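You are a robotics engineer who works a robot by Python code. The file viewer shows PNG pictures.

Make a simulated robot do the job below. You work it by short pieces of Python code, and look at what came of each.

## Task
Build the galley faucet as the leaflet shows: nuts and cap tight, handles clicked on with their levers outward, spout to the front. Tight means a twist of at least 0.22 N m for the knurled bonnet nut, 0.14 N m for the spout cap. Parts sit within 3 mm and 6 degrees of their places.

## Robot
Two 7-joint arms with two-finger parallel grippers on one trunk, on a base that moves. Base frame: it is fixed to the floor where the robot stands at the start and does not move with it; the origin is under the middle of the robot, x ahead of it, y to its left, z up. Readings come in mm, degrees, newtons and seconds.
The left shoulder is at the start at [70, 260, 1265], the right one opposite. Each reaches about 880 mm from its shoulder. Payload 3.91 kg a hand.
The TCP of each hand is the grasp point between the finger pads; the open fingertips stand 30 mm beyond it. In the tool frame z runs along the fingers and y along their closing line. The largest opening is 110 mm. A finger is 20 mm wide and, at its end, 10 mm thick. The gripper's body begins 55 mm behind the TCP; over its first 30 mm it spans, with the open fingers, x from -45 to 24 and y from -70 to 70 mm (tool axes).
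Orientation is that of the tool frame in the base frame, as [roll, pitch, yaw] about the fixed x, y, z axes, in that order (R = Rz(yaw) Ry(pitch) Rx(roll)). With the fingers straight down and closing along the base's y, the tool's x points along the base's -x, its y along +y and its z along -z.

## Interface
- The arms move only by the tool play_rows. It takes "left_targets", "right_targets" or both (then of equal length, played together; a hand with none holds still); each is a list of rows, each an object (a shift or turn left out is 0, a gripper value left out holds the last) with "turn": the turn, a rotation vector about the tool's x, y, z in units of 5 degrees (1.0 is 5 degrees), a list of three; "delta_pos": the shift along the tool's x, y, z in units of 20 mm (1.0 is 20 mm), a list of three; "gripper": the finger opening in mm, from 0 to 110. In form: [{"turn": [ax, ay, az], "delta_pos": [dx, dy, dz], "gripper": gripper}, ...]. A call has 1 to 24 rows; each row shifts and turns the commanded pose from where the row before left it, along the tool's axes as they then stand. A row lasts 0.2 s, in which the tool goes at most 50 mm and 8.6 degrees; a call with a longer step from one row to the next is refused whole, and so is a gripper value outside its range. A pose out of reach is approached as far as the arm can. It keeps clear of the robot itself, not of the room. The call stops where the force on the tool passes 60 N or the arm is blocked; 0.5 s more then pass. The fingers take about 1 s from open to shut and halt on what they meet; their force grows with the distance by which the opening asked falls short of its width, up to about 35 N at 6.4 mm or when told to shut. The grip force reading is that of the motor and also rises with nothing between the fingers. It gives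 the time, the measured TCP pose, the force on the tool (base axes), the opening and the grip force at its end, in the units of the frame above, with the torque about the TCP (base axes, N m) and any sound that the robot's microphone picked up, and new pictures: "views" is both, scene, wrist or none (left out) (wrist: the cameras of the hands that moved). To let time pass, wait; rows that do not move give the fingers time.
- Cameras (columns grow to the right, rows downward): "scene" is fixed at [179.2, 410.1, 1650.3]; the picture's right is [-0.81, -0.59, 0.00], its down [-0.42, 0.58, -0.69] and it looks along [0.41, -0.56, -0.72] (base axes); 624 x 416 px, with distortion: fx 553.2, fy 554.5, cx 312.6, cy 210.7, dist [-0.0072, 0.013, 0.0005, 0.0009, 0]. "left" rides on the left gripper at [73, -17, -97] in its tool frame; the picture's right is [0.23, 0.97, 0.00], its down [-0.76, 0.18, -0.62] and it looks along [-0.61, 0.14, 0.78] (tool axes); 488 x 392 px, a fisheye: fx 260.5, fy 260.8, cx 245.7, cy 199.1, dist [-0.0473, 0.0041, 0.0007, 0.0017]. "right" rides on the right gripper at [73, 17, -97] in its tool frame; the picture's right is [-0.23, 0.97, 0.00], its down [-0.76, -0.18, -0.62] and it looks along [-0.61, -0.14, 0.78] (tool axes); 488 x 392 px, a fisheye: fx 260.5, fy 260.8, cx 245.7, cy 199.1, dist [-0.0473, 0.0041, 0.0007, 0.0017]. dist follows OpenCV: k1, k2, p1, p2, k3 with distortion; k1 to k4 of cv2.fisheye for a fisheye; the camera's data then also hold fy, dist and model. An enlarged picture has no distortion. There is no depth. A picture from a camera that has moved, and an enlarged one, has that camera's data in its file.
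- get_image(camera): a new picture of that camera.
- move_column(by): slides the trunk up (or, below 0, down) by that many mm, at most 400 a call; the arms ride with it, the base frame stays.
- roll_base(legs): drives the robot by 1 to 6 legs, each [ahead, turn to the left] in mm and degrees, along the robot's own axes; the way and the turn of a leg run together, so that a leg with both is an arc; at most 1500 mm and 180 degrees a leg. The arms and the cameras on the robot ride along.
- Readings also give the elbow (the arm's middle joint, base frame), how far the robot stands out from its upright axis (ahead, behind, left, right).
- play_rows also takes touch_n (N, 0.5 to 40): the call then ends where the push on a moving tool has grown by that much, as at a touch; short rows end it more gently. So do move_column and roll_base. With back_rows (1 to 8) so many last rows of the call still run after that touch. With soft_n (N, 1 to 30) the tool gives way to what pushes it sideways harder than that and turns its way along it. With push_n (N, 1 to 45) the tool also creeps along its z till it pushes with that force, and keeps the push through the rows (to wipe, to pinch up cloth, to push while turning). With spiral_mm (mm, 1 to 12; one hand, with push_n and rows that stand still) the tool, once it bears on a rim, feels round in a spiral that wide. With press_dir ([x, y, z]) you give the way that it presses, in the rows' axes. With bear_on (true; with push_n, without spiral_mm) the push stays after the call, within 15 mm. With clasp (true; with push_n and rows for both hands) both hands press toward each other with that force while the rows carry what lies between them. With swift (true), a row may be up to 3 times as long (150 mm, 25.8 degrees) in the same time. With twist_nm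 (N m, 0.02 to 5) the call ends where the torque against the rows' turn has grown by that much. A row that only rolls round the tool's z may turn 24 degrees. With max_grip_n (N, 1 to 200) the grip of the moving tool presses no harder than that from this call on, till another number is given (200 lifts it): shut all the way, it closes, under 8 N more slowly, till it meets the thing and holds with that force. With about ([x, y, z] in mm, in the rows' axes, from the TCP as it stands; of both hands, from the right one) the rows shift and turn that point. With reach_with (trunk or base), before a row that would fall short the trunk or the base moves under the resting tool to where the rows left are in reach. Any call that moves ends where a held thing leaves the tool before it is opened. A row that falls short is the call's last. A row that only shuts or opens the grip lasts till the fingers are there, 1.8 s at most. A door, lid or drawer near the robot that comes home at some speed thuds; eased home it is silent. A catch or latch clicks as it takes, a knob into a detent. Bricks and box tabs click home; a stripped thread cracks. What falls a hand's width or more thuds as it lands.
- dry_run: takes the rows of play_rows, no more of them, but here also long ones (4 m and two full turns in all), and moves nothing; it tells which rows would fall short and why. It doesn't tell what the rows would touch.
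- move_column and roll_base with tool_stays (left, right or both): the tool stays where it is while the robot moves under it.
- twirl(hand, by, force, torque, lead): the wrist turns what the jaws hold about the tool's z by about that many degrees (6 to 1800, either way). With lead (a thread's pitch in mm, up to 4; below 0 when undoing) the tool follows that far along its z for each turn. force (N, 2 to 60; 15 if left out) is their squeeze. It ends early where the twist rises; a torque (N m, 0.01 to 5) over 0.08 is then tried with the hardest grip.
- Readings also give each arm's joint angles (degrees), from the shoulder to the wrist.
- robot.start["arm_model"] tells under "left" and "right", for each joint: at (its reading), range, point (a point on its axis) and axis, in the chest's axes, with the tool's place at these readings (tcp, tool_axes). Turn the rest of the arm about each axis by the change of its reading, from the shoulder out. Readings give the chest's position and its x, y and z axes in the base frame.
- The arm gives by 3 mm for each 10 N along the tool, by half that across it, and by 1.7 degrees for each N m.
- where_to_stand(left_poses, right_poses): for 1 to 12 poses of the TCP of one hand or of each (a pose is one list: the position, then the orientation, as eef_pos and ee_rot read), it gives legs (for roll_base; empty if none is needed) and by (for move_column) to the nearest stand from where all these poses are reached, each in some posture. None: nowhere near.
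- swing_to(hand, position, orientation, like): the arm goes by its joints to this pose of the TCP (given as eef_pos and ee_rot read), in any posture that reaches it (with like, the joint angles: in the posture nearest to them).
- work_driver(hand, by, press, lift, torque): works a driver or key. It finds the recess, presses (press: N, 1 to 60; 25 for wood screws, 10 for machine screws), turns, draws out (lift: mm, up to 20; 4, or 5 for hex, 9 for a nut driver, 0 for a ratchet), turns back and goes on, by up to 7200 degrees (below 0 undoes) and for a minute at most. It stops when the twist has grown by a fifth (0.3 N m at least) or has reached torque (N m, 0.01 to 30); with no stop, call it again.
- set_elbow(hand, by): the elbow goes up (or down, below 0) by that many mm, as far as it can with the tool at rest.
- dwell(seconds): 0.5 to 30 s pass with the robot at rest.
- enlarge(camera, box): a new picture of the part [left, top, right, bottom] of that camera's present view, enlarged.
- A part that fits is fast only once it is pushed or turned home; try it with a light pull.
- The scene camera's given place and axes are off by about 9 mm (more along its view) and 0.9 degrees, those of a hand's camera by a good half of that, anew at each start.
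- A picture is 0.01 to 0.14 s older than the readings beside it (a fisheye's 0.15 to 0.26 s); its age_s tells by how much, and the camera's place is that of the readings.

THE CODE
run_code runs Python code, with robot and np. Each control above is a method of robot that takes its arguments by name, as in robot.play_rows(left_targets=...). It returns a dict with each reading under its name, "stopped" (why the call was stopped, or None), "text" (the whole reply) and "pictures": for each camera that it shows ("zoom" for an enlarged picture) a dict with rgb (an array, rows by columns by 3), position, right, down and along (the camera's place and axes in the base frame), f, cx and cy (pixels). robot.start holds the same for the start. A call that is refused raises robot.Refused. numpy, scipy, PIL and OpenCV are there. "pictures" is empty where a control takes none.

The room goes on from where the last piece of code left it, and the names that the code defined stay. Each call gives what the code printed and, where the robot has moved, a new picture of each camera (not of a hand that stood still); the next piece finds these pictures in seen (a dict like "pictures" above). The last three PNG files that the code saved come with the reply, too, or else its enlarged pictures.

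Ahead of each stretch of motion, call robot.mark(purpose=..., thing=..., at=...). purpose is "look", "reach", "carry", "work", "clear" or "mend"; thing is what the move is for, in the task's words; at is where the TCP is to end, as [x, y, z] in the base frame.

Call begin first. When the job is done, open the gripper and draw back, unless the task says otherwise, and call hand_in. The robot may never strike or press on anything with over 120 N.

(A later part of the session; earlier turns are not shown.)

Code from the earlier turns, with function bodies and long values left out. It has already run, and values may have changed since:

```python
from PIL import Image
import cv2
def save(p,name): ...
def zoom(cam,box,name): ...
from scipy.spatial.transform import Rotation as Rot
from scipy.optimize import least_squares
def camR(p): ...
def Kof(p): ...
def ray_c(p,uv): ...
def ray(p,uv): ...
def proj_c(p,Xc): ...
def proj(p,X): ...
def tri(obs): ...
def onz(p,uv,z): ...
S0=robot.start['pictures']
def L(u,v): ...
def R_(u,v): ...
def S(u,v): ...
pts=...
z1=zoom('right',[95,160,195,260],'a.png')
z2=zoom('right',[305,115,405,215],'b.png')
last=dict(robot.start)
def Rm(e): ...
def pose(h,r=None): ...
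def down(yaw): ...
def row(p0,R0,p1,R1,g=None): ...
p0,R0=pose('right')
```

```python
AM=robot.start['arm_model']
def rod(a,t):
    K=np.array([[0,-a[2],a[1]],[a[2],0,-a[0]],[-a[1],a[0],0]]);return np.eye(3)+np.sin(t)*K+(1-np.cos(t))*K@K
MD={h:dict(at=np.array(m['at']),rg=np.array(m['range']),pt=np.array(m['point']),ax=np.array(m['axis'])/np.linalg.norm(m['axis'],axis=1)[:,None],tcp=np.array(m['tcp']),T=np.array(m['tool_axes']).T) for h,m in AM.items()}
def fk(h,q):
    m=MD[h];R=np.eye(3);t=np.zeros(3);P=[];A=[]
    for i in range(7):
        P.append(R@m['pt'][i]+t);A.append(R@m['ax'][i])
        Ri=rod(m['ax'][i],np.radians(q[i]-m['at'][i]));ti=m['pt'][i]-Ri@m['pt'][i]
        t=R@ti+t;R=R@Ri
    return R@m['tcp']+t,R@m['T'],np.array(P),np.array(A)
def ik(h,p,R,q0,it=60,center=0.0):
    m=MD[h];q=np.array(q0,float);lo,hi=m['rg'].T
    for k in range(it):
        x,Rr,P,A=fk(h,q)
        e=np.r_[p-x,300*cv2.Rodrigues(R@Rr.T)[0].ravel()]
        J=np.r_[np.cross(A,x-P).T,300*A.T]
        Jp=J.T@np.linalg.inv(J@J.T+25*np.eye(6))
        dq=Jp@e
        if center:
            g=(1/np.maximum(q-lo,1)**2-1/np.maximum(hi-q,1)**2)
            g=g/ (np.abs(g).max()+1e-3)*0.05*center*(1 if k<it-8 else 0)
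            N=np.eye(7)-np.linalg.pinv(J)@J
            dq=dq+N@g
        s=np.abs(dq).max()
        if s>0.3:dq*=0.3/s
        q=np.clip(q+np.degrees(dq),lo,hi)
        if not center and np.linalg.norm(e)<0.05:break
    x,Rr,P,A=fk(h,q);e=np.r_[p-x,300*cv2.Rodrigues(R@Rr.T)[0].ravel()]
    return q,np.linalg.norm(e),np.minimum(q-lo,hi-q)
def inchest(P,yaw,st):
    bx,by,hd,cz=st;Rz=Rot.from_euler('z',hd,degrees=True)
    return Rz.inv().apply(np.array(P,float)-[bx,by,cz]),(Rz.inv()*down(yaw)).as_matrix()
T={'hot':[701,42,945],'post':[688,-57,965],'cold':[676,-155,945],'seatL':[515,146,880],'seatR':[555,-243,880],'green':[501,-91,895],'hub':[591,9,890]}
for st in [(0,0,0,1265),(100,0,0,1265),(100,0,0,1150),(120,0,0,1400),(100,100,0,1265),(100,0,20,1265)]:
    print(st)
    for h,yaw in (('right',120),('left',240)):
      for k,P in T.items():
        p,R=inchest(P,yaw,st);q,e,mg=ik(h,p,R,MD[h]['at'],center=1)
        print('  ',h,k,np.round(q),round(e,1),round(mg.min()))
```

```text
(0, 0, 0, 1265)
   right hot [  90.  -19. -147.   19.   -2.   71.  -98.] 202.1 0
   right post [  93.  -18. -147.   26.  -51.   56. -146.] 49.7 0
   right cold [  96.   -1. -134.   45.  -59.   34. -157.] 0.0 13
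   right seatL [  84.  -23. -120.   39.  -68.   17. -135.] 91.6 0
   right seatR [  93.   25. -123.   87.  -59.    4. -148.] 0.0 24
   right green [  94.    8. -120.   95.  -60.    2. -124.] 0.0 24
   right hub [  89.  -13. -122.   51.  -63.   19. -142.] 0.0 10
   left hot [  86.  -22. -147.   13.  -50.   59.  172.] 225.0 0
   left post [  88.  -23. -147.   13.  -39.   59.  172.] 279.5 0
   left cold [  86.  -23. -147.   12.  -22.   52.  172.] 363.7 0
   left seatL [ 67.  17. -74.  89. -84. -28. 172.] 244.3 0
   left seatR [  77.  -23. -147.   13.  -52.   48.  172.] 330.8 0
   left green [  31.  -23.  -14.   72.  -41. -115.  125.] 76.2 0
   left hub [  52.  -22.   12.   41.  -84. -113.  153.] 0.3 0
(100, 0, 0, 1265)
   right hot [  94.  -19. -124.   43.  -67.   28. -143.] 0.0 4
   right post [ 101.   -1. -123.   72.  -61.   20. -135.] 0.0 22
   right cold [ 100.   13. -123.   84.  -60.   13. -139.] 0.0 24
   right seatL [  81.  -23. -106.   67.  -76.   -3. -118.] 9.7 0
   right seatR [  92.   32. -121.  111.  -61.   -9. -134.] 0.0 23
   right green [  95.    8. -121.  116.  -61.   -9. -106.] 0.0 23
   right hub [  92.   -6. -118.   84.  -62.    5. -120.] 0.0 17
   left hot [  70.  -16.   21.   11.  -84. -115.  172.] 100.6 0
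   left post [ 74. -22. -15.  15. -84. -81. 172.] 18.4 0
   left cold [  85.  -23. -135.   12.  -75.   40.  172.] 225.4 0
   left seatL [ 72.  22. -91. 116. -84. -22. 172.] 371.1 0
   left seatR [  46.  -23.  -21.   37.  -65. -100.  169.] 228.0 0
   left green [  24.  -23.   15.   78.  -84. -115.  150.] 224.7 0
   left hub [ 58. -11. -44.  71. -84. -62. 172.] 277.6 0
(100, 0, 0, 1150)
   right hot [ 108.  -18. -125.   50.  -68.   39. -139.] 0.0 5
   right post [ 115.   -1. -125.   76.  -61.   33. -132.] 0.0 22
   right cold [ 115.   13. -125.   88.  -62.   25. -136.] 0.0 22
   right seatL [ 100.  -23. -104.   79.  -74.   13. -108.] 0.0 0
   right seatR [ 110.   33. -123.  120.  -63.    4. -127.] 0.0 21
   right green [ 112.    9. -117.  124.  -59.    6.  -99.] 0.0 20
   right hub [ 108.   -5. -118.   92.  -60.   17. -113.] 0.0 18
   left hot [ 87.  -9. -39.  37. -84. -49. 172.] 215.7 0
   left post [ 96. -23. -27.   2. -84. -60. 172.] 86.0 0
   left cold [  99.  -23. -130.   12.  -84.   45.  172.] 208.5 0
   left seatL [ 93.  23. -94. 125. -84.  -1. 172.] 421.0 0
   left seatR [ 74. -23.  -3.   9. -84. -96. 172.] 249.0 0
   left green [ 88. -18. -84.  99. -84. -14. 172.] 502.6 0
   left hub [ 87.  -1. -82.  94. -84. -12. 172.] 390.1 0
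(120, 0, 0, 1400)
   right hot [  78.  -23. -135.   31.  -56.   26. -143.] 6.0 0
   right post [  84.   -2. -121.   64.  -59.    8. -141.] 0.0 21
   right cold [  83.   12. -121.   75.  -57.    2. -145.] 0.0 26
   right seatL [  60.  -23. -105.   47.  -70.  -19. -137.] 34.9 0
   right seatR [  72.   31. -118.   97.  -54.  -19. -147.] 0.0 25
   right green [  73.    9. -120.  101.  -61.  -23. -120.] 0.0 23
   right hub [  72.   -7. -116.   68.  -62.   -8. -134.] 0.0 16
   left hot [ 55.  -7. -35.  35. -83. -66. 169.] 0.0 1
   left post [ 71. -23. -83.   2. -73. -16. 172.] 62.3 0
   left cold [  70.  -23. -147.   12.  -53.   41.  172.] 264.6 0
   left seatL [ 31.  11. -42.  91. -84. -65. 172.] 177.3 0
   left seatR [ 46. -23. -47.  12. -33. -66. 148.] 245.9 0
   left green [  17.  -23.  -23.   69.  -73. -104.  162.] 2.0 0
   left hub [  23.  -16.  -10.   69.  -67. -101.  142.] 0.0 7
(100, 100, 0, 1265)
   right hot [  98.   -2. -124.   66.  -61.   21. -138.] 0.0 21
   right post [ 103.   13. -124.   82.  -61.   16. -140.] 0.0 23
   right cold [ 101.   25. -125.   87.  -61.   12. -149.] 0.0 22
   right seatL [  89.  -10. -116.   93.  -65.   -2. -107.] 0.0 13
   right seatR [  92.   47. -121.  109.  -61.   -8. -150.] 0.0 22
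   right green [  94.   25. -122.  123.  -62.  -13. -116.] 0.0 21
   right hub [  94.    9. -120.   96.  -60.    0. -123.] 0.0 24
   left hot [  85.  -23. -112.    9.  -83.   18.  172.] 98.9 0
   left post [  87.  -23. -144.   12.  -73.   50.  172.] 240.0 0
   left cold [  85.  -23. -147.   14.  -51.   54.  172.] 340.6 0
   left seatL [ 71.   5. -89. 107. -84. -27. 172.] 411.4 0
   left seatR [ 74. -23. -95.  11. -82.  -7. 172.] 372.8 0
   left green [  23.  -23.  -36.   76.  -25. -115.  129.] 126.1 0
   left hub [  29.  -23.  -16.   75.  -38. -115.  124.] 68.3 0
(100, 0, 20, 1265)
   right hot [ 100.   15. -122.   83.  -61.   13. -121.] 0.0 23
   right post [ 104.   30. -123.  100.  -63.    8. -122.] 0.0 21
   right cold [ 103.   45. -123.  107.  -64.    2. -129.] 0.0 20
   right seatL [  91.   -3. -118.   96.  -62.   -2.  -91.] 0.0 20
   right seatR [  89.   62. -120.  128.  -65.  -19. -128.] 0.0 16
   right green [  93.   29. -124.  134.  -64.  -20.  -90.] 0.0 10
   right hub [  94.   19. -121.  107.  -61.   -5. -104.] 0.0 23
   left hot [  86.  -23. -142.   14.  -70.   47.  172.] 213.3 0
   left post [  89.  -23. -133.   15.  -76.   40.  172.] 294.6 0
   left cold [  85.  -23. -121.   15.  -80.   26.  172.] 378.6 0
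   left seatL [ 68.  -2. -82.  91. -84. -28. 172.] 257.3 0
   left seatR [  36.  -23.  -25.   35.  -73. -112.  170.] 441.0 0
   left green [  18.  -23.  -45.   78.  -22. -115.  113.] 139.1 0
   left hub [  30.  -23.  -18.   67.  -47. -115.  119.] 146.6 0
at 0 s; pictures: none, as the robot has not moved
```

```python
br=onz(S0['scene'],(291,180),835);bl=onz(S0['scene'],(131,305),835)
u=(bl-br)/np.linalg.norm(bl-br);print('leaflet w',np.linalg.norm(bl-br),u)
o,d=ray(S0['scene'],(231,44)); t=((br-o)@u)/(d@u); tr=o+t*d; print('top right',tr,np.linalg.norm(tr-br),np.degrees(np.arctan2(np.hypot(*(tr-br)[:2]),tr[2]-br[2])))
for n,uv,z in (('tablecorner',(428,108),835),('cart corner',(431,65),835),('cart c2',(487,72),835),('table r',(57,170),835),('base edge',(275,25),250),('base edge',(275,25),100),('leg foot',(318,65),0),('leg foot',(331,45),0)):
    print(n,onz(S0['right'],uv,z))
X,e=tri([(S0['right'],(481,168)),(S0['left'],(368,163))]);print('gauge',X,e)
for st in [(0,0,25,1265),(60,10,25,1265),(80,14,20,1265),(100,17,20,1265),(100,17,20,1200),(100,22,25,1265)]:
    print(st)
    for k,P in T.items():
        s=''
        q=np.array([100,20,-122,90,-62,10,-60.])
        for yaw in (0,60,120,150,175):
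            p,R=inchest(P,yaw,st);q,e,mg=ik('right',p,R,q,center=1,it=40)
            s+=' %d:%d(%d)'%(yaw,mg.min() if e<1 else -99,q[6])
        print('  ',k,np.round(q),s)
zoom('right',[300,10,488,200],'a.png')
```

```text
leaflet w 420.7104991111389 [0.08 1.   0.  ]
top right [ 873.3  -281.57 1104.08] 305.7690969174216 28.356794469530204
tablecorner [470.96 207.85 835.  ]
cart corner [363.29 214.78 835.  ]
cart c2 [369.29 441.82 835.  ]
table r [ 419.89 -758.08  835.  ]
base edge [269.54 -66.94 250.  ]
base edge [271.3  -50.63 100.  ]
leg foot [518.19 137.34   0.  ]
leg foot [415.35 224.97   0.  ]
gauge [686.85 492.93 837.93] [1.1 1.1]
(0, 0, 25, 1265)
   hot [ 105.   11. -147.   67.  -39.   33. -172.]  0:19(-19) 60:20(-78) 120:20(-137) 150:10(-161) 175:-99(-172)
   post [ 112.   24. -147.   83.  -40.   26. -172.]  0:19(-18) 60:19(-78) 120:20(-138) 150:8(-163) 175:-99(-172)
   cold [ 114.   36. -147.   90.  -41.   20. -172.]  0:18(-25) 60:18(-85) 120:19(-144) 150:3(-168) 175:-99(-172)
   seatL [  95.    4. -127.   87.  -53.    7. -157.]  0:22(13) 60:23(-45) 120:24(-105) 150:24(-134) 175:15(-156)
   seatR [ 110.   58. -147.  112.  -45.   -5. -172.]  0:19(-22) 60:19(-82) 120:20(-142) 150:0(-171) 175:-99(-172)
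   green [  96.   41. -126.  121.  -60.  -11. -165.]  0:20(9) 60:20(-50) 120:20(-110) 150:21(-140) 175:7(-164)
   hub [ 102.   21. -140.   94.  -44.    8. -168.]  0:22(0) 60:23(-60) 120:23(-120) 150:22(-149) 175:4(-167)
(60, 10, 25, 1265)
   hot [ 108.   16. -145.   85.  -42.   21. -170.]  0:20(-6) 60:21(-65) 120:22(-125) 150:18(-153) 175:1(-170)
   post [ 115.   29. -147.   99.  -43.   15. -172.]  0:19(-7) 60:19(-67) 120:20(-127) 150:15(-156) 175:-99(-172)
   cold [ 116.   43. -147.  105.  -45.    9. -172.]  0:18(-16) 60:18(-76) 120:18(-136) 150:7(-164) 175:-99(-172)
   seatL [  93.    5. -122.   98.  -58.   -1. -148.]  0:22(25) 60:23(-33) 120:23(-93) 150:24(-123) 175:24(-147)
   seatR [ 104.   67. -140.  124.  -55.  -15. -172.]  0:18(-16) 60:18(-76) 120:18(-136) 150:5(-166) 175:-99(-172)
   green [  93.   41. -124.  133.  -64.  -19. -153.]  0:11(21) 60:11(-38) 120:11(-98) 150:11(-128) 175:11(-153)
   hub [  98.   26. -129.  107.  -54.   -3. -163.]  0:22(10) 60:22(-49) 120:23(-109) 150:23(-139) 175:9(-162)
(80, 14, 20, 1265)
   hot [ 108.    9. -143.   84.  -41.   22. -169.]  0:21(-5) 60:22(-65) 120:22(-124) 150:18(-153) 175:2(-169)
   post [ 115.   22. -147.   99.  -41.   16. -172.]  0:20(-6) 60:20(-66) 120:21(-126) 150:16(-155) 175:-99(-172)
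   cold [ 115.   36. -147.  105.  -42.   10. -172.]  0:19(-14) 60:19(-74) 120:19(-134) 150:8(-163) 175:-99(-172)
   seatL [  93.   -1. -121.   96.  -58.   -0. -148.]  0:22(25) 60:22(-34) 120:22(-93) 150:22(-123) 175:21(-148)
   seatR [ 105.   57. -145.  125.  -50.  -15. -172.]  0:19(-13) 60:19(-73) 120:19(-133) 150:8(-163) 175:-99(-172)
   green [  93.   34. -124.  132.  -63.  -19. -152.]  0:11(23) 60:11(-36) 120:11(-96) 150:11(-126) 175:11(-151)
   hub [  98.   19. -128.  106.  -54.   -2. -162.]  0:22(11) 60:23(-48) 120:23(-108) 150:23(-138) 175:10(-161)
(100, 17, 20, 1265)
   hot [ 108.   11. -141.   89.  -43.   19. -167.]  0:21(-1) 60:22(-61) 120:23(-120) 150:21(-149) 175:4(-167)
   post [ 115.   24. -145.  103.  -43.   13. -171.]  0:20(-3) 60:20(-62) 120:21(-122) 150:19(-152) 175:0(-171)
   cold [ 116.   38. -147.  110.  -44.    6. -172.]  0:18(-11) 60:19(-71) 120:19(-131) 150:11(-160) 175:-99(-172)
   seatL [  93.   -2. -121.  100.  -59.   -2. -145.]  0:21(29) 60:21(-30) 120:21(-90) 150:21(-120) 175:21(-144)
   seatR [  96.   63. -131.  128.  -59.  -18. -172.]  0:16(-11) 60:16(-71) 120:16(-131) 150:10(-161) 175:-99(-172)
   green [  93.   32. -125.  136.  -64.  -21. -147.]  0:8(27) 60:8(-32) 120:8(-92) 150:8(-122) 175:8(-147)
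   hub [  96.   20. -126.  110.  -56.   -5. -159.]  0:22(14) 60:23(-44) 120:23(-104) 150:23(-134) 175:13(-158)
(100, 17, 20, 1200)
   hot [ 116.   12. -139.   92.  -46.   24. -167.]  0:20(0) 60:21(-58) 120:22(-118) 150:21(-148) 175:5(-166)
   post [ 122.   26. -142.  106.  -48.   19. -171.]  0:19(-1) 60:19(-61) 120:19(-120) 150:20(-150) 175:0(-171)
   cold [ 125.   38. -147.  113.  -48.   13. -172.]  0:16(-8) 60:16(-68) 120:16(-128) 150:13(-158) 175:-99(-172)
   seatL [ 102.   -1. -119.  106.  -59.    4. -140.]  0:22(34) 60:21(-25) 120:21(-85) 150:21(-115) 175:21(-139)
   seatR [ 104.   67. -124.  135.  -71.  -10. -172.]  0:9(-5) 60:9(-65) 120:9(-125) 150:9(-155) 175:-99(-172)
   green [ 102.   33. -120.  143.  -68.  -12. -141.]  0:1(34) 60:1(-25) 120:1(-85) 150:1(-115) 175:1(-140)
   hub [ 105.   21. -124.  115.  -59.    1. -155.]  0:22(19) 60:22(-40) 120:23(-100) 150:23(-130) 175:17(-154)
(100, 22, 25, 1265)
   hot [ 108.   20. -139.   95.  -47.   14. -167.]  0:21(1) 60:21(-58) 120:22(-118) 150:22(-147) 175:4(-167)
   post [ 115.   34. -142.  108.  -49.    8. -172.]  0:19(-1) 60:19(-61) 120:19(-121) 150:20(-150) 175:-99(-172)
   cold [ 117.   48. -147.  114.  -49.    3. -172.]  0:17(-10) 60:17(-70) 120:17(-130) 150:11(-160) 175:-99(-172)
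   seatL [  93.    4. -121.  106.  -60.   -6. -141.]  0:22(33) 60:23(-25) 120:23(-85) 150:23(-115) 175:24(-140)
   seatR [  88.   75. -120.  131.  -65.  -21. -172.]  0:13(-13) 60:13(-73) 120:13(-133) 150:8(-163) 175:-99(-172)
   green [  92.   39. -125.  140.  -66.  -25. -144.]  0:3(30) 60:3(-29) 120:3(-89) 150:3(-119) 175:3(-144)
   hub [  95.   28. -124.  115.  -59.   -9. -157.]  0:22(17) 60:22(-42) 120:22(-102) 150:22(-132) 175:15(-156)
at 0 s; pictures: a.png
```

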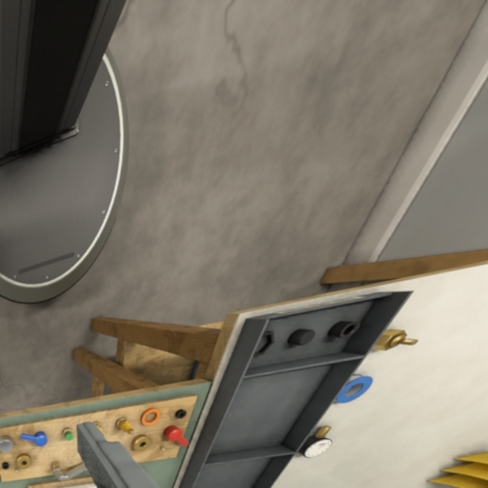

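```python
PICS={}
LOG=[]
def reg(name,p,cam,base=None,r=None):
    p=dict(p);b=base or p
    p['cam']=cam;p['B']=camR(b);p['name']=name
    if cam!='scene':
        rr=r or last; p['tcp']=np.array(rr[cam+'_eef_pos'],float);p['rot']=np.array(rr[cam+'_ee_rot'],float);p['open']=rr[cam+'_opening']
    PICS[name]=p;return p
for c in S0: reg(c+'0',S0[c],c,r=robot.start)
reg('fA0',z1,'right',S0['right'],robot.start);reg('fB0',z2,'right',S0['right'],robot.start)
def show(r,h='right'):
    global last
    last=r;LOG.append({k:v for k,v in r.items() if k!='pictures'})
    print('t',r['clock'],'stop',r['stopped'],'pos',r[h+'_eef_pos'],'rot',r[h+'_ee_rot'],'F',r[h+'_force'],'T',r[h+'_torque'],'open',r[h+'_opening'],'gf',r[h+'_finger_force'],'q',r[h+'_joint angles'])
    for k in r:
        if k not in robot.start and k!='pictures': print('  ',k,':',r[k])
robot.mark(purpose='reach',thing='faucet parts',at=[384,-43,1230])
r=robot.roll_base(legs=[[15,25]]);show(r);print(r['text'])
zoom('scene',[30,90,190,200],'a.png')
zoom('scene',[70,190,230,310],'b.png')
```

```text
t 2.1 stop None pos [399.2, -38.0, 1231.6] rot [179.9, 0.1, -154.8] F [-0.2, -0.6, -0.2] T [0.0, -0.02, 0.01] open 110.0 gf 0.1 q [136.0, 35.2, -90.8, 139.7, -75.0, 43.4, -159.7]
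clock: 2.1
left_eef_pos: [453.0, 487.1, 1105.8]
left_ee_rot: [-179.9, 0.0, -154.9]
left_force: [0.6, -0.4, 1.0]
left_torque: [0.0, 0.01, 0.0]
left_opening: 110.0
left_finger_force: 0.0
left_joint angles: [110.8, 24.4, -109.6, 77.9, -83.7, 20.7, 141.4]
left_elbow: [217.8, 529.4, 1382.8]
right_eef_pos: [399.2, -38.0, 1231.6]
right_ee_rot: [179.9, 0.1, -154.8]
right_force: [-0.2, -0.6, -0.2]
right_torque: [0.0, -0.02, 0.01]
right_opening: 110.0
right_finger_force: 0.1
right_joint angles: [136.0, 35.2, -90.8, 139.7, -75.0, 43.4, -159.7]
right_elbow: [476.6, -281.9, 1498.1]
trunk travel left (down, up): [-775.0, 165.0]
robot x, y, heading: [16.3, 4.6, 25.2]
stands out: [656.0, 284.0, 471.0, 516.0]
chest position: [15.6, 4.4, 1265.1]
chest axes: [[0.9053, 0.4247, -0.0003], [-0.4247, 0.9053, -0.0009], [-0.0001, 0.0009, 1.0]]
at 2 s; pictures: scene, right, left, a.png, b.png
```

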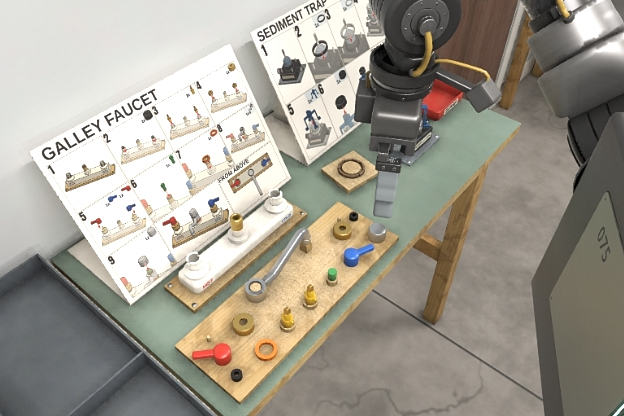

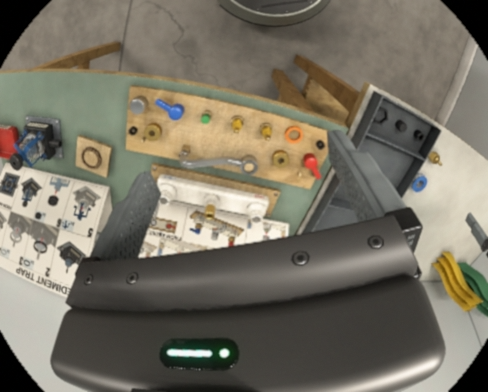

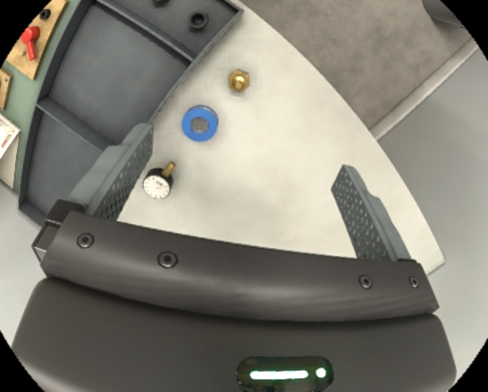

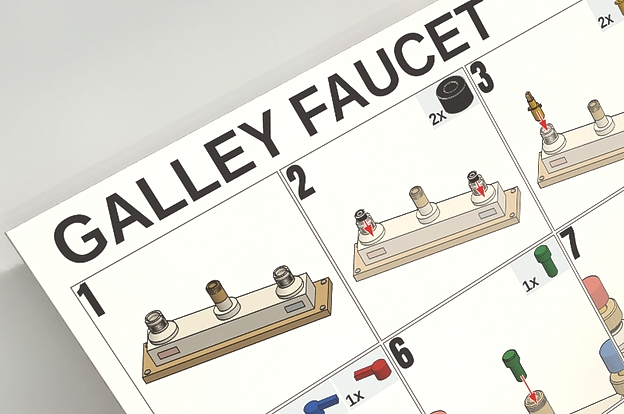

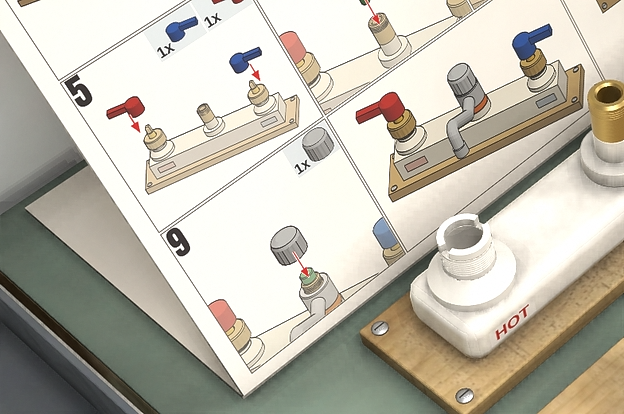

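```python
CUR={}
def snap(tag,cams=('scene','right')):
    for c in cams:
        CUR[c]=reg(c+tag,robot.get_image(camera=c)['pictures'][c],c)
COR={c:np.zeros(6) for c in ('scene','right','left')}
def cor(p,C=None):
    C=C or COR;c=C[p['cam']];B=p['B']
    q=dict(p);Rw=B@cv2.Rodrigues(np.radians(c[3:]))[0]@B.T
    R=Rw@camR(p);q['right'],q['down'],q['along']=R.T
    q['position']=np.array(p['position'],float)+B@c[:3]
    return q
def zat(name,cam,X,half=None):
    b=CUR[cam];u,v=proj(cor(b),X)[0]
    W,H=(624,416) if cam=='scene' else (488,392)
    hw,hh=((half or 52),(half or 52)*2/3) if cam=='scene' else ((half or 41),(half or 41))
    u=np.clip(u,hw,W-hw);v=np.clip(v,hh,H-hh)
    r=robot.enlarge(camera=cam,box=[int(round(x)) for x in (u-hw,v-hh,u+hw,v+hh)])
    return reg(name,r['pictures']['zoom'],cam,b)
def sheet(ims,name,cols=2):
    ims=[np.asarray(i['rgb'] if isinstance(i,dict) else i) for i in ims]
    h=max(i.shape[0] for i in ims);w=max(i.shape[1] for i in ims)
    rows=-(-len(ims)//cols);S=np.zeros((rows*h,cols*w,3),np.uint8)
    for k,i in enumerate(ims): S[k//cols*h:k//cols*h+i.shape[0],k%cols*w:k%cols*w+i.shape[1]]=i
    Image.fromarray(S).save(name)
snap('1')
P0={k:tri(o)[0] for k,o in pts.items()}
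names=['seatL','nutL','red','ring','hub','hot','post','cold','stem1','stem2','green','blue','cap','nutR','seatR']
for k in names:
    zat('s1_'+k,'scene',P0[k]-[0,0,8],30); zat('r1_'+k,'right',P0[k]-[0,0,8],25)
sheet([PICS['r1_'+k] for k in names[:6]],'a.png',3)
sheet([PICS['s1_'+k] for k in ('hot','cold','stem1','stem2')],'b.png',2)
a=zoom('scene',[110,105,170,170],'c.png');b=zoom('scene',[160,85,220,150],'c.png');sheet([a,b],'c.png')
p0,R0=pose('right',robot.start)
for n,y in (('fA0',-55),('fB0',55)):
    print(n,proj(PICS[n],p0+R0.apply([[10,y,30],[-10,y,30]])))
for n in ('right0','right1'):
    p=PICS[n];R=Rm(p['rot']);print(R.inv().apply(p['position']-p['tcp']),R.inv().apply(camR(p).T).ravel())
```

```text
fA0 [[310.88  66.87]
 [367.04 170.81]]
fB0 [[136.86 129.78]
 [136.53 248.95]]
[ 73.63  17.47 -99.2 ] [-0.23  0.97  0.   -0.76 -0.18 -0.62 -0.61 -0.14  0.78]
[ 73.35  17.96 -96.1 ] [-0.23  0.97 -0.   -0.76 -0.18 -0.62 -0.61 -0.14  0.78]
at 2 s; pictures: a.png, b.png, c.png
```

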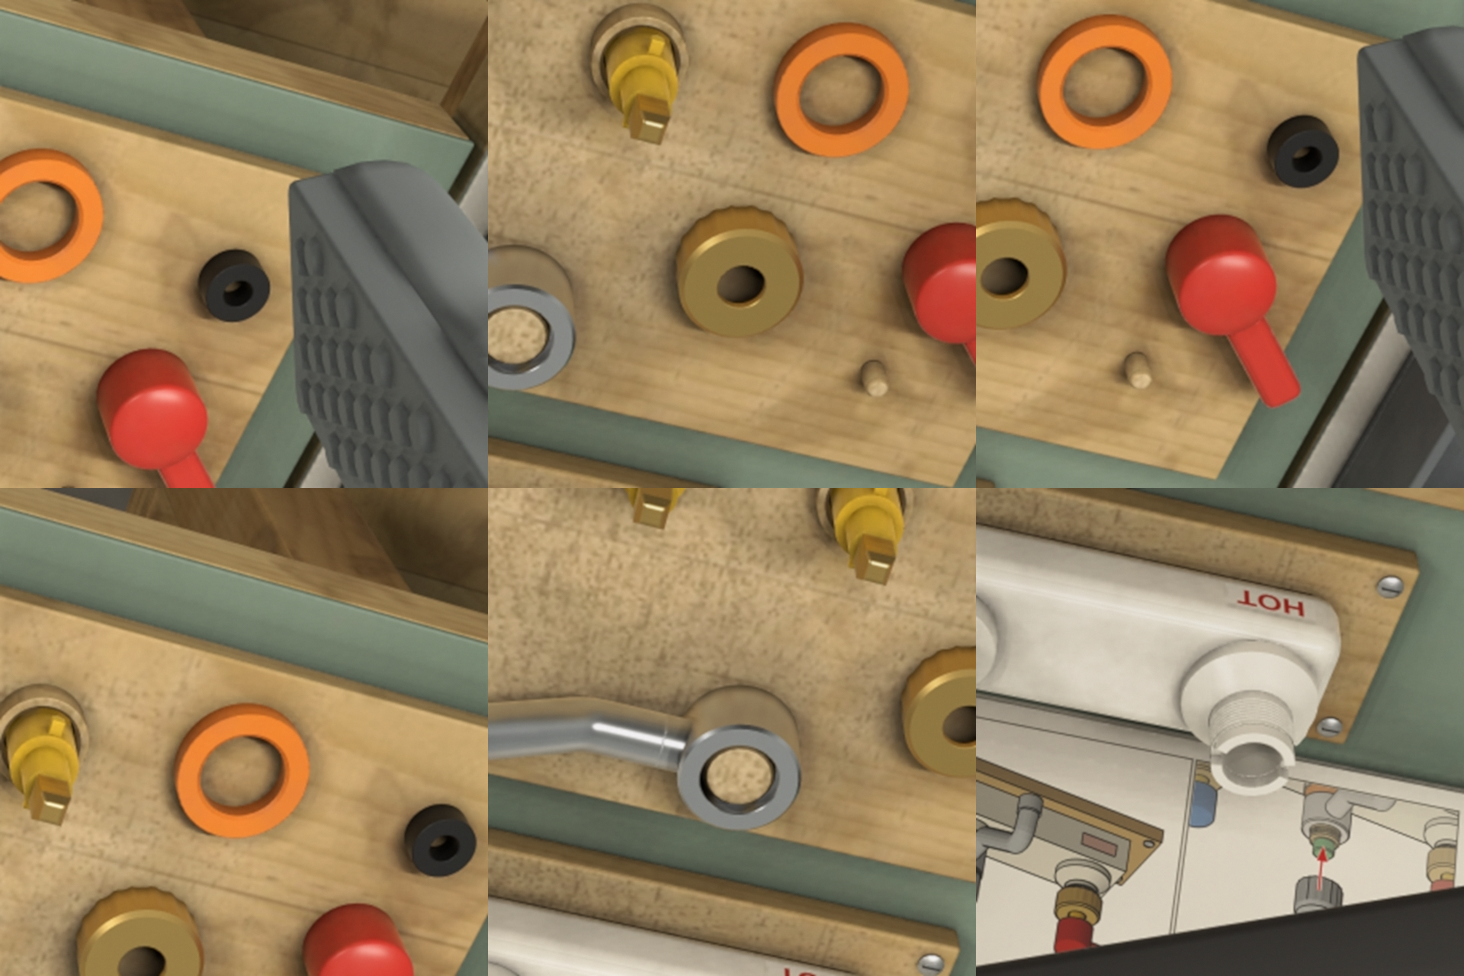

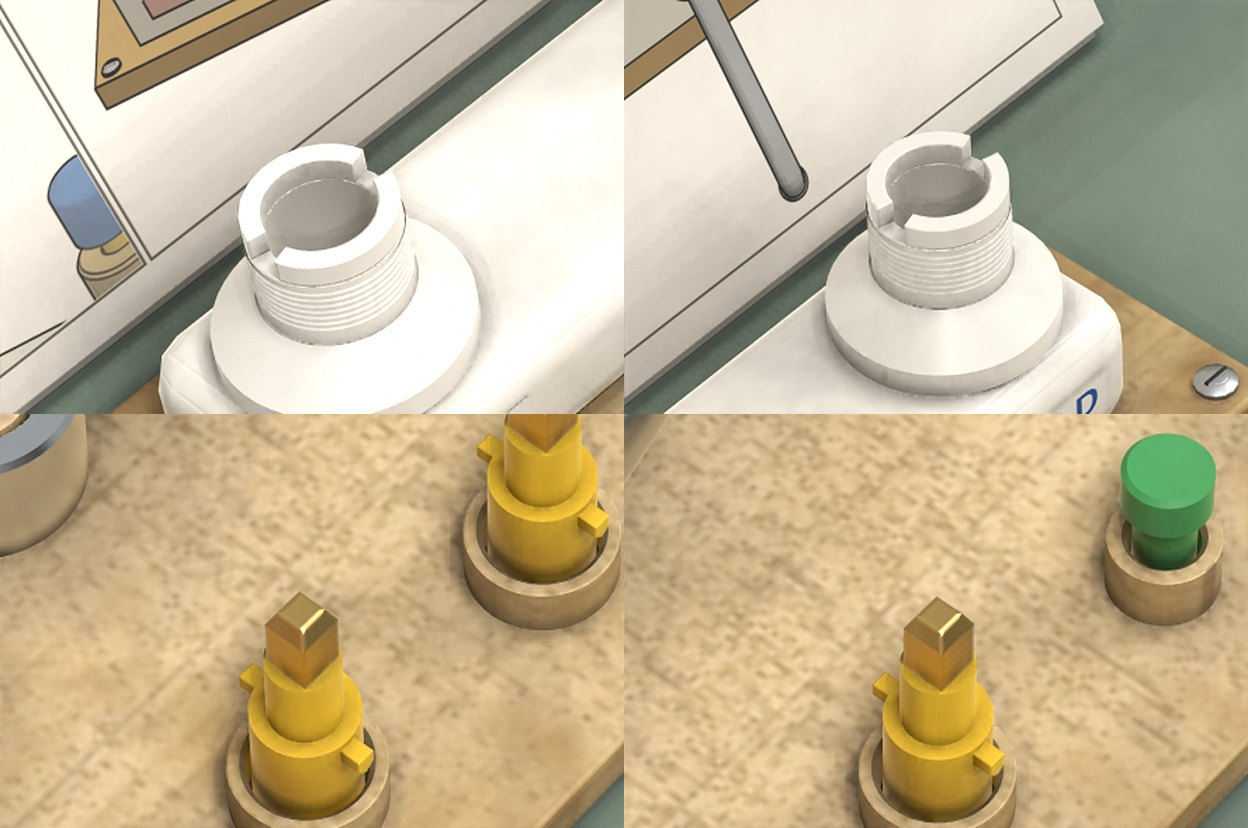

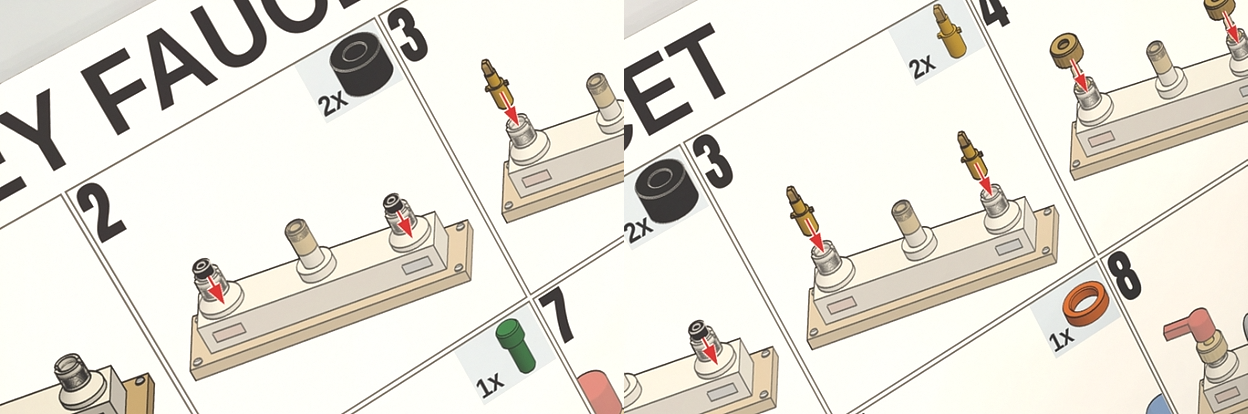

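```python
from scipy.ndimage import gaussian_filter,map_coordinates
from scipy.optimize import minimize
def grads(p,s):
    im=np.sqrt(np.asarray(p['rgb'],float)/255+.02)
    return [[gaussian_filter(im[...,c],s,order=o) for o in ((0,1),(1,0))] for c in range(3)]
def cpts(c,r,a,Rp=None):
    v=np.c_[r*np.cos(a),r*np.sin(a),0*a]
    return np.array(c,float)+(v if Rp is None else Rp.apply(v))
def fitc(p,c,r,w=3,dr=0.0,arc=(0,360),s=1.3,raw=False,n=90,Rp=None):
    q=p if raw else cor(p);c=np.array(c,float)
    arcs=arc if isinstance(arc,list) else [arc]
    a=np.concatenate([np.radians(np.linspace(A[0],A[1],n//len(arcs),endpoint=False)) for A in arcs])
    off=lambda x:(np.array([x[0],x[1],0]) if Rp is None else Rp.apply([x[0],x[1],0]))
    def sc(x,G,o=1):
        cc=c+off(x);uv=proj(q,cpts(cc,x[2],a,Rp));t=proj(q,cpts(cc,x[2],a+.01,Rp))-uv
        t/=np.linalg.norm(t,axis=1)[:,None];co=uv[:,::-1].T
        g=sum((map_coordinates(gx,co,order=o)*t[:,1]-map_coordinates(gy,co,order=o)*t[:,0])**2 for gx,gy in G)
        return -np.mean(g**.3)
    mmpx=np.linalg.norm(c-q['position'])/q['f']
    st=max(mmpx*2.5,w/8);G=grads(p,max(s,st/mmpx*.7))
    best=min(((sc((x,y,rr),G),x,y,rr) for x in np.arange(-w,w+1e-6,st) for y in np.arange(-w,w+1e-6,st) for rr in (np.arange(r-dr,r+dr+1e-6,st) if dr else [r])))
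    x=np.array(best[1:])
    for GG in (G,grads(p,s)):
        if dr: x=minimize(sc,x,args=(GG,),method='Nelder-Mead',options=dict(initial_simplex=x+np.r_[np.zeros((1,3)),np.eye(3)*st*.6],xatol=.01,fatol=1e-7)).x
        else: x[:2]=minimize(lambda y:sc((y[0],y[1],r),GG),x[:2],method='Nelder-Mead',options=dict(initial_simplex=x[:2]+np.r_[np.zeros((1,2)),np.eye(2)*st*.6],xatol=.01,fatol=1e-7)).x
    cc=c+off(x)
    return dict(c=cc,r=x[2],uv=proj(q,cc)[0],ratio=x[2]/np.linalg.norm(cc-q['position']),poly=proj(q,cpts(cc,x[2],a,Rp)),pic=p['name'])
def draw(p,polys,col=(255,0,255)):
    im=np.array(p['rgb'] if isinstance(p,dict) else p).astype(np.uint8).copy()
    for pl in polys:
        pl=pl['poly'] if isinstance(pl,dict) else pl
        for u,v in np.reshape(pl,(-1,2)):
            if abs(u)<5000 and abs(v)<5000: cv2.circle(im,(int(round(u)),int(round(v))),1,col,-1)
    return im
RAD={'seatL':8,'seatR':8,'nutL':6,'nutR':6,'ring':17.5,'hub':16,'hot':10,'cold':10,'post':6,'green':7.5}
OBS={}
ims=[]
for k,r_ in RAD.items():
    for v in ('s1_','r1_'):
        f=fitc(PICS[v+k],P0[k],r_,w=5,dr=1.5);OBS[(v+k,k)]=f;print(v+k,f['c'],round(f['r'],2))
        u,vv=f['uv'].astype(int);im=np.pad(draw(PICS[v+k],[f]),((140,140),(140,140),(0,0)));ims.append(im[vv:vv+280,u:u+280])
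sheet(ims,'a.png',4)
```

```text
s1_seatL [511.29 150.08 858.86] 8.93
r1_seatL [518.68 145.75 858.86] 8.93
s1_seatR [ 550.25 -241.28  860.97] 8.89
r1_seatR [ 557.64 -236.16  860.97] 6.61
s1_nutL [563.75  73.45 866.33] 6.38
r1_nutL [572.41  75.29 866.33] 6.48
s1_nutR [ 546.47 -194.84  867.29] 6.86
r1_nutR [ 547.39 -191.68  867.29] 6.2
s1_ring [506.27  85.36 857.13] 18.07
r1_ring [510.28  84.46 857.13] 16.38
s1_hub [592.09  13.53 874.29] 14.63
r1_hub [596.63   8.93 874.29] 13.58
s1_hot [695.7   44.48 908.79] 9.68
r1_hot [707.87  53.56 908.79] 11.61
s1_cold [ 675.09 -154.8   916.74] 9.54
r1_cold [ 678.05 -150.28  916.74] 8.48
s1_post [682.88 -53.67 933.26] 6.21
r1_post [688.12 -52.06 933.26] 5.84
s1_green [498.61 -90.73 878.47] 8.02
r1_green [503.06 -87.2  878.47] 7.21
at 2 s; pictures: a.png
```

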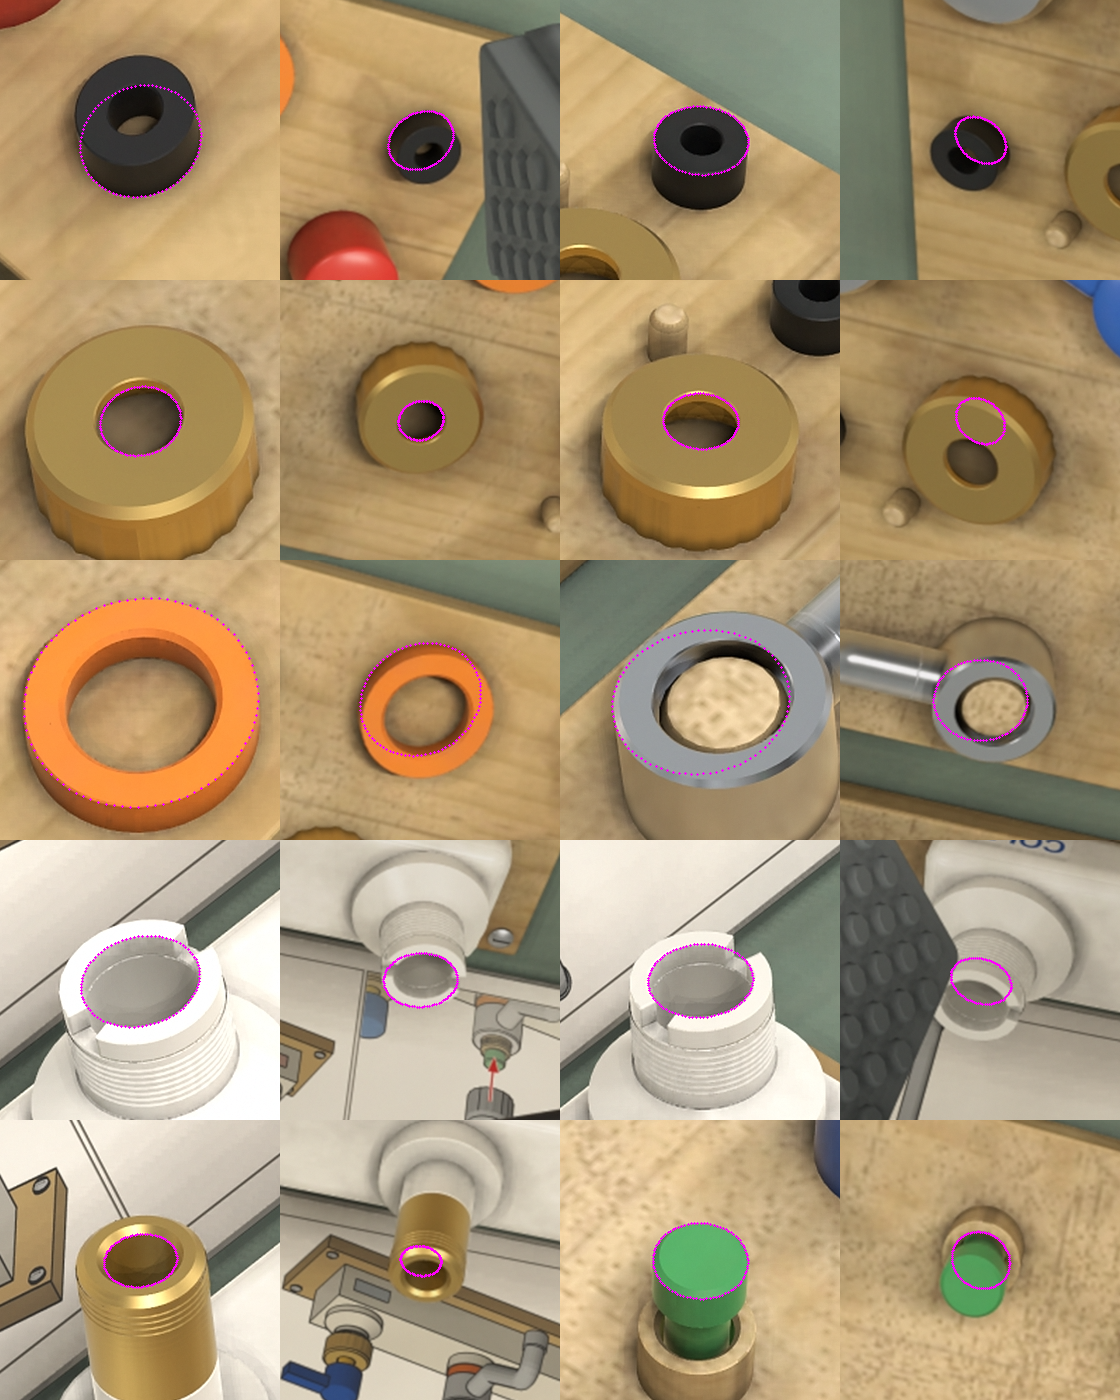

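```python
def orth(M):
    U,_,V=np.linalg.svd(M);return U@V
MNT={'right':(np.array([73.3,17.3,-97.3]),orth(Rm(PICS['right0']['rot']).inv().apply(camR(PICS['right0']).T).T+Rm(PICS['right1']['rot']).inv().apply(camR(PICS['right1']).T).T)),
     'left':(np.array([73.3,-17.3,-97.3]),orth(Rm(PICS['left0']['rot']).inv().apply(camR(PICS['left0']).T).T))}
def gid(p): return (p['cam'],)+tuple(np.round(p['position'],1)) if p['cam']!='scene' else None
def tcp_meas(p):
    t,M=MNT[p['cam']];R=orth(Rm(p['rot']).as_matrix()+p['B']@M.T)
    return (p['tcp']+np.array(p['position'])-R@t)/2,R
GP={}
def rv(x): return cv2.Rodrigues(np.radians(np.array(x,float)))[0]
def tcp_of(p,G=None):
    G=GP if G is None else G
    x,R=tcp_meas(p);g=G.get(gid(p),np.zeros(6));return x+g[:3],rv(g[3:])@R
def cor(p,C=None,G=None,tool=False):
    C=C or COR;c=C[p['cam']];B=p['B'];q=dict(p);Z=np.linalg.inv(B)@camR(p)
    if p['cam']=='scene':
        R=B@rv(c[3:])@Z;q['position']=np.array(p['position'],float)+B@c[:3]
    else:
        t,M=MNT[p['cam']];x,Rt=(np.zeros(3),np.eye(3)) if tool else tcp_of(p,G)
        R=Rt@M@rv(c[3:])@Z;q['position']=x+Rt@(t+M@c[:3])
    q['right'],q['down'],q['along']=R.T
    return q
BO={}
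man={'seatL':((135,109),(148,153)),'seatR':((142,140),(124,160)),'nutL':((139,134),(139,141)),'nutR':((141,139),(131,183)),'ring':((141,143),(146,156)),'hub':((162,137),(155,149)),'hot':((141,141),(146,136)),'cold':((141,141),(138,170)),'post':((141,135),(145,158)),'green':((141,137),(132,167))}
for k,m in man.items():
    for v,uv in zip(('s1_','r1_'),m): BO[(v+k,k)]=(OBS[(v+k,k)]['uv'].astype(int)+np.array(uv)-140.,2.0)
for k,o in pts.items():
    for p,uv in o:
        nm=[c for c in S0 if S0[c] is p][0]+'0'
        if nm=='scene0' and k in man: continue
        BO[(nm,k)]=(np.array(uv),0.7)
PT={k:v.copy() for k,v in P0.items()}
TO=[('fA0',(10,-1),(296,79)),('fA0',(-10,-1),(349,172)),('fB0',(10,1),(95,141)),('fB0',(-10,1),(98,254))]
FG=np.array([2.,30,10])
EXTRA=[]
def BA(verbose=True):
    global FG
    keys=sorted({k for _,k in BO});gs=sorted({gid(PICS[n]) for n,_ in BO if gid(PICS[n])},key=str)
    bypic={}
    for (n,k),(uv,s) in BO.items(): bypic.setdefault(n,[]).append((k,uv,s))
    def unp(x):
        C={c:x[6*i:6*i+6] for i,c in enumerate(('scene','right','left'))};fg=x[18:21]
        G={g:x[21+6*i:27+6*i] for i,g in enumerate(gs)};o=21+6*len(gs)
        return C,fg,G,{k:x[o+3*i:o+3*i+3] for i,k in enumerate(keys)}
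    def res(x):
        C,fg,G,P=unp(x);r=[]
        for n,l in bypic.items():
            uv=proj(cor(PICS[n],C,G),[P[k] for k,_,_ in l]);r+=[((uv-[u for _,u,_ in l])/np.array([s for _,_,s in l])[:,None]).ravel()]
        for n,(xx,sy),uv in TO:
            r+=[(proj(cor(PICS[n],C,G,True),[np.sign(xx)*fg[2],sy*(PICS[n]['open']/2+fg[0]),fg[1]])[0]-uv)/2.5]
        r+=[C['scene']/[5,5,8,.5,.5,.5],C['right']/[3,3,4,.3,.3,.3],C['left']/[3,3,4,.3,.3,.3],(fg-[2,30,10])/[2,.5,.7]]
        r+=[G[g]/[.6,.6,.6,.06,.06,.06] for g in gs]
        r+=[np.array([P[a][2]-P[b][2] for a,b in (('seatL','seatR'),('nutL','nutR'),('hot','cold'),('stem1','stem2'),('red','blue'),('screwHF','screwCF'))])/.2,((P['hot']+P['cold'])/2-P['post'])[:2]/.2]
        r+=[np.atleast_1d(f(C,fg,G,P)) for f in EXTRA]
        return np.concatenate(r)
    x0=np.r_[COR['scene'],COR['right'],COR['left'],FG,np.concatenate([GP.get(g,np.zeros(6)) for g in gs]),np.concatenate([PT[k] for k in keys])]
    s=least_squares(res,x0,loss='soft_l1',f_scale=1.5,max_nfev=25,x_scale='jac')
    C,FG,G,P=unp(s.x);COR.update(C);GP.update(G);PT.update(P)
    if verbose:
        print('cost',round(s.cost,1),'n',len(s.fun),{c:C[c] for c in C},'FG',FG)
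        print('right cam in tool',MNT['right'][0]+MNT['right'][1]@C['right'][:3])
        for (n,k),(uv,sg) in BO.items():
            e=(proj(cor(PICS[n]),PT[k])[0]-uv)/sg
            if np.abs(e).max()>2.5: print(' out',n,k,e)
BA()
for k in PT: print(k,PT[k])
```

```text
cost 33.5 n 167 {'scene': array([-2.37, -0.58, -3.15,  0.04, -0.13, -0.52]), 'right': array([ 5.91,  0.78, -4.1 ,  0.4 , -0.46,  0.46]), 'left': array([-0.25, -2.97,  6.91, -0.16,  0.14,  0.07])} FG [-0.29 30.14  9.53]
right cam in tool [  73.85   23.49 -100.99]
seatL [516.3  149.31 860.1 ]
nutL [567.19  74.8  866.21]
red [556.67 137.1  869.37]
ring [507.79  87.85 858.4 ]
hub [592.45  13.26 874.66]
hot [693.85  51.19 915.59]
post [687.35 -51.2  933.85]
cold [ 680.91 -153.4   915.59]
stem1 [509.52  29.45 903.21]
stem2 [505.44 -28.22 903.22]
green [501.26 -88.08 882.47]
blue [ 502.14 -148.47  869.39]
cap [ 494.33 -227.49  872.66]
nutR [ 552.11 -195.52  866.21]
seatR [ 555.97 -242.2   860.08]
screwHF [665.4   92.26 849.83]
screwCF [ 647.81 -193.13  849.84]
pegL [596.16 127.58 860.59]
b1 [ 460.07 -252.06  849.55]
b2 [ 607.31 -262.76  850.62]
at 2 s; pictures: none, as the robot has not moved
```

```python
from scipy.special import comb
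CMD=[x for x in tcp_of(PICS['right1'])];CMD[1]=Rot.from_matrix(CMD[1])
def bez(C,t):
    C=np.array(C,float);n=len(C)-1
    return sum(comb(n,i)*((1-t)**(n-i)*t**i)[:,None]*C[i] for i in range(n+1))
def yawof(R):
    x=R.apply([1,0,0]);y=np.degrees(np.arctan2(x[1],x[0]));return y+360 if y<-140 else y
def plan(ctrl,yaw=None,g=None,v=42,w=8.3,tw=(0,1),gt=(0,.7),R1=None,ease=True):
    p0,R0=CMD;t=np.linspace(0,1,400);P=bez([p0]+list(ctrl),t)
    s=np.r_[0,np.cumsum(np.linalg.norm(np.diff(P,axis=0),axis=1))];Ls=s[-1]
    y0=yawof(R0);y1=y0 if yaw is None else yaw
    if R1 is None: R1=down(y1) if yaw is not None else R0
    dz=Rot.from_euler('z',y1-y0,degrees=True);rest=((dz*R0).inv()*R1).as_rotvec()
    g0=GR[0]
    for n in range(1,60):
        u=np.arange(1,n+1)/n
        if ease and n>2:
            sp=np.minimum(1,np.minimum((np.arange(n)+1)/2.2,(n-np.arange(n))/2.8));f=np.cumsum(sp)/sp.sum()
        else: f=u
        Q=np.c_[[np.interp(f*Ls,s,P[:,i]) for i in range(3)]].T if Ls>1e-6 else np.tile(p0,(n,1))
        a=np.clip((u-tw[0])/(tw[1]-tw[0]),0,1)
        Rs=[Rot.from_euler('z',(y1-y0)*x,degrees=True)*R0*Rot.from_rotvec(rest*x) for x in a]
        rows=[];pp,Rp=p0,R0
        for i in range(n):
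            gg=None if g is None else g0+(g-g0)*np.clip((u[i]-gt[0])/(gt[1]-gt[0]),0,1)
            if g is not None and abs(g-g0)<25: gg=g if u[i]>gt[0] else None
            rows.append(row(pp,Rp,Q[i],Rs[i],gg));pp,Rp=Q[i],Rs[i]
        if max(np.linalg.norm(x['delta_pos']) for x in rows)*20<=v and max(np.linalg.norm(x['turn']) for x in rows)*5<=w: break
    return rows,Q,Rs
GR=[110.]
def apply_rows(rows):
    p,R=CMD
    for x in rows:
        p=p+R.apply(np.array(x.get('delta_pos',[0,0,0]))*20);R=R*Rot.from_rotvec(np.radians(np.array(x.get('turn',[0,0,0]))*5))
        if 'gripper' in x: GR[0]=x['gripper']
    CMD[0],CMD[1]=p,R
def play(rows,check=True,**kw):
    if check:
        d=robot.dry_run(right_targets=rows[:24])
        if 'every row is in reach' not in d['text']: print('DRY',d['text']);raise RuntimeError('reach')
    for i in range(0,len(rows),24):
        r=robot.play_rows(right_targets=rows[i:i+24],**kw);apply_rows(rows[i:i+24]);show(r)
        if r['stopped']: print(r['text']);break
    p,R=pose('right');print('cmd',CMD[0],'yaw',round(yawof(CMD[1]),1),'meas-cmd',p-CMD[0],np.degrees((R*CMD[1].inv()).as_rotvec()))
    return r
def go(ctrl,yaw=None,g=None,kw={},**k):
    rows,Q,Rs=plan(ctrl,yaw,g,**k);print(len(rows),'rows');return play(rows,**kw)
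tgt=np.r_[PT['seatL'][:2],935]
robot.mark(purpose='reach',thing='black seat (hot side)',at=[tgt[0],tgt[1],884])
r=go([[470,60,1150],tgt+[0,0,90],tgt],125,34)
snap('2');zat('r2_seatL','right',PT['seatL'],50)
```

```text
11 rows
t 4.8 stop None pos [518.4, 149.0, 935.4] rot [179.9, 0.2, 125.0] F [0.6, 0.1, 0.3] T [-0.02, -0.03, 0.0] open 33.7 gf 0.1 q [97.3, 8.0, -115.9, 92.9, -64.9, 5.8, -105.4]
   right joints allow a turn about the tool's z of : [280.0, -80.0]
cmd [516.3  149.31 935.  ] yaw 125.0 meas-cmd [ 2.1  -0.31  0.4 ] [-0.11 -0.2   0.  ]
at 5 s; pictures: scene, right, 112_zoom.png
```

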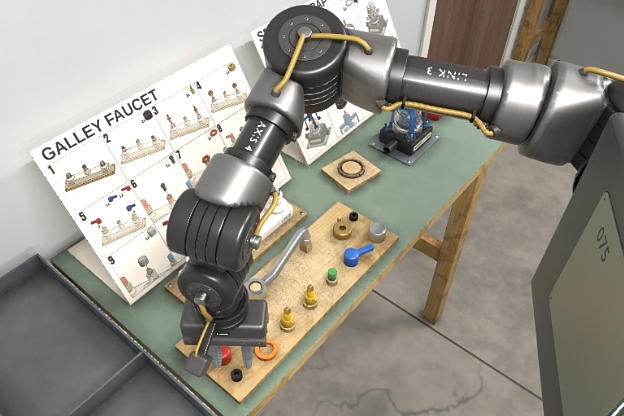

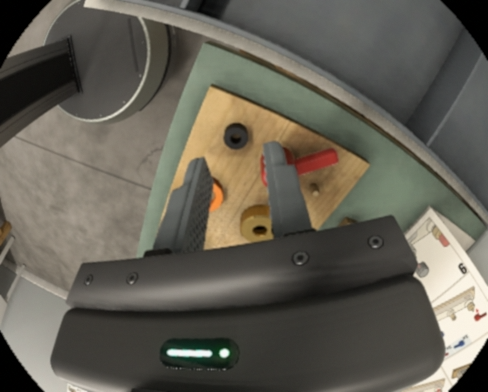

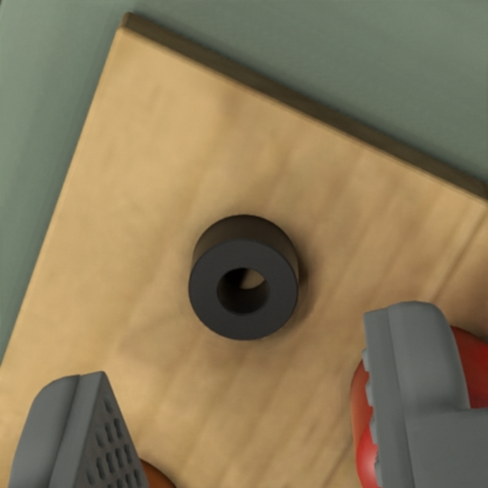

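```python
def ctile(p,f,h=140,extra=[]):
    u,vv=np.round(f['uv']).astype(int);im=np.pad(draw(p,[f]+extra),((h,h),(h,h),(0,0)));return im[vv:vv+2*h,u:u+2*h]
def fit_at(name,uv,z,r,w=.7,dr=.5,**k):
    p=PICS[name];return fitc(p,onz(cor(p),uv,z),r,w=w,dr=dr,**k)
f=fit_at('r2_seatL',(243,290),860,8.9);print(f['c'],f['r'])
BO[('r2_seatL','seatL')]=(f['uv'],1.5)
TO+= [('r2_seatL',(10,-1),(104,372)),('r2_seatL',(10,1),(364,313))]
zat('r2_nutL','right',PT['nutL'],45);zat('r2_peg','right',[600,150,855],45)
zat('s2_f','scene',[516,149,900],45)
sheet([draw(PICS['r2_seatL'],[f]),draw(PICS['r2_nutL'],[proj(cor(PICS['r2_nutL']),PT['nutL'])]),draw(PICS['r2_peg'],[proj(cor(PICS['r2_peg']),PT['pegL'])]),PICS['s2_f']],'a.png')
```

```text
[517.07 144.57 860.  ] 9.18161234939742
at 5 s; pictures: a.png
```

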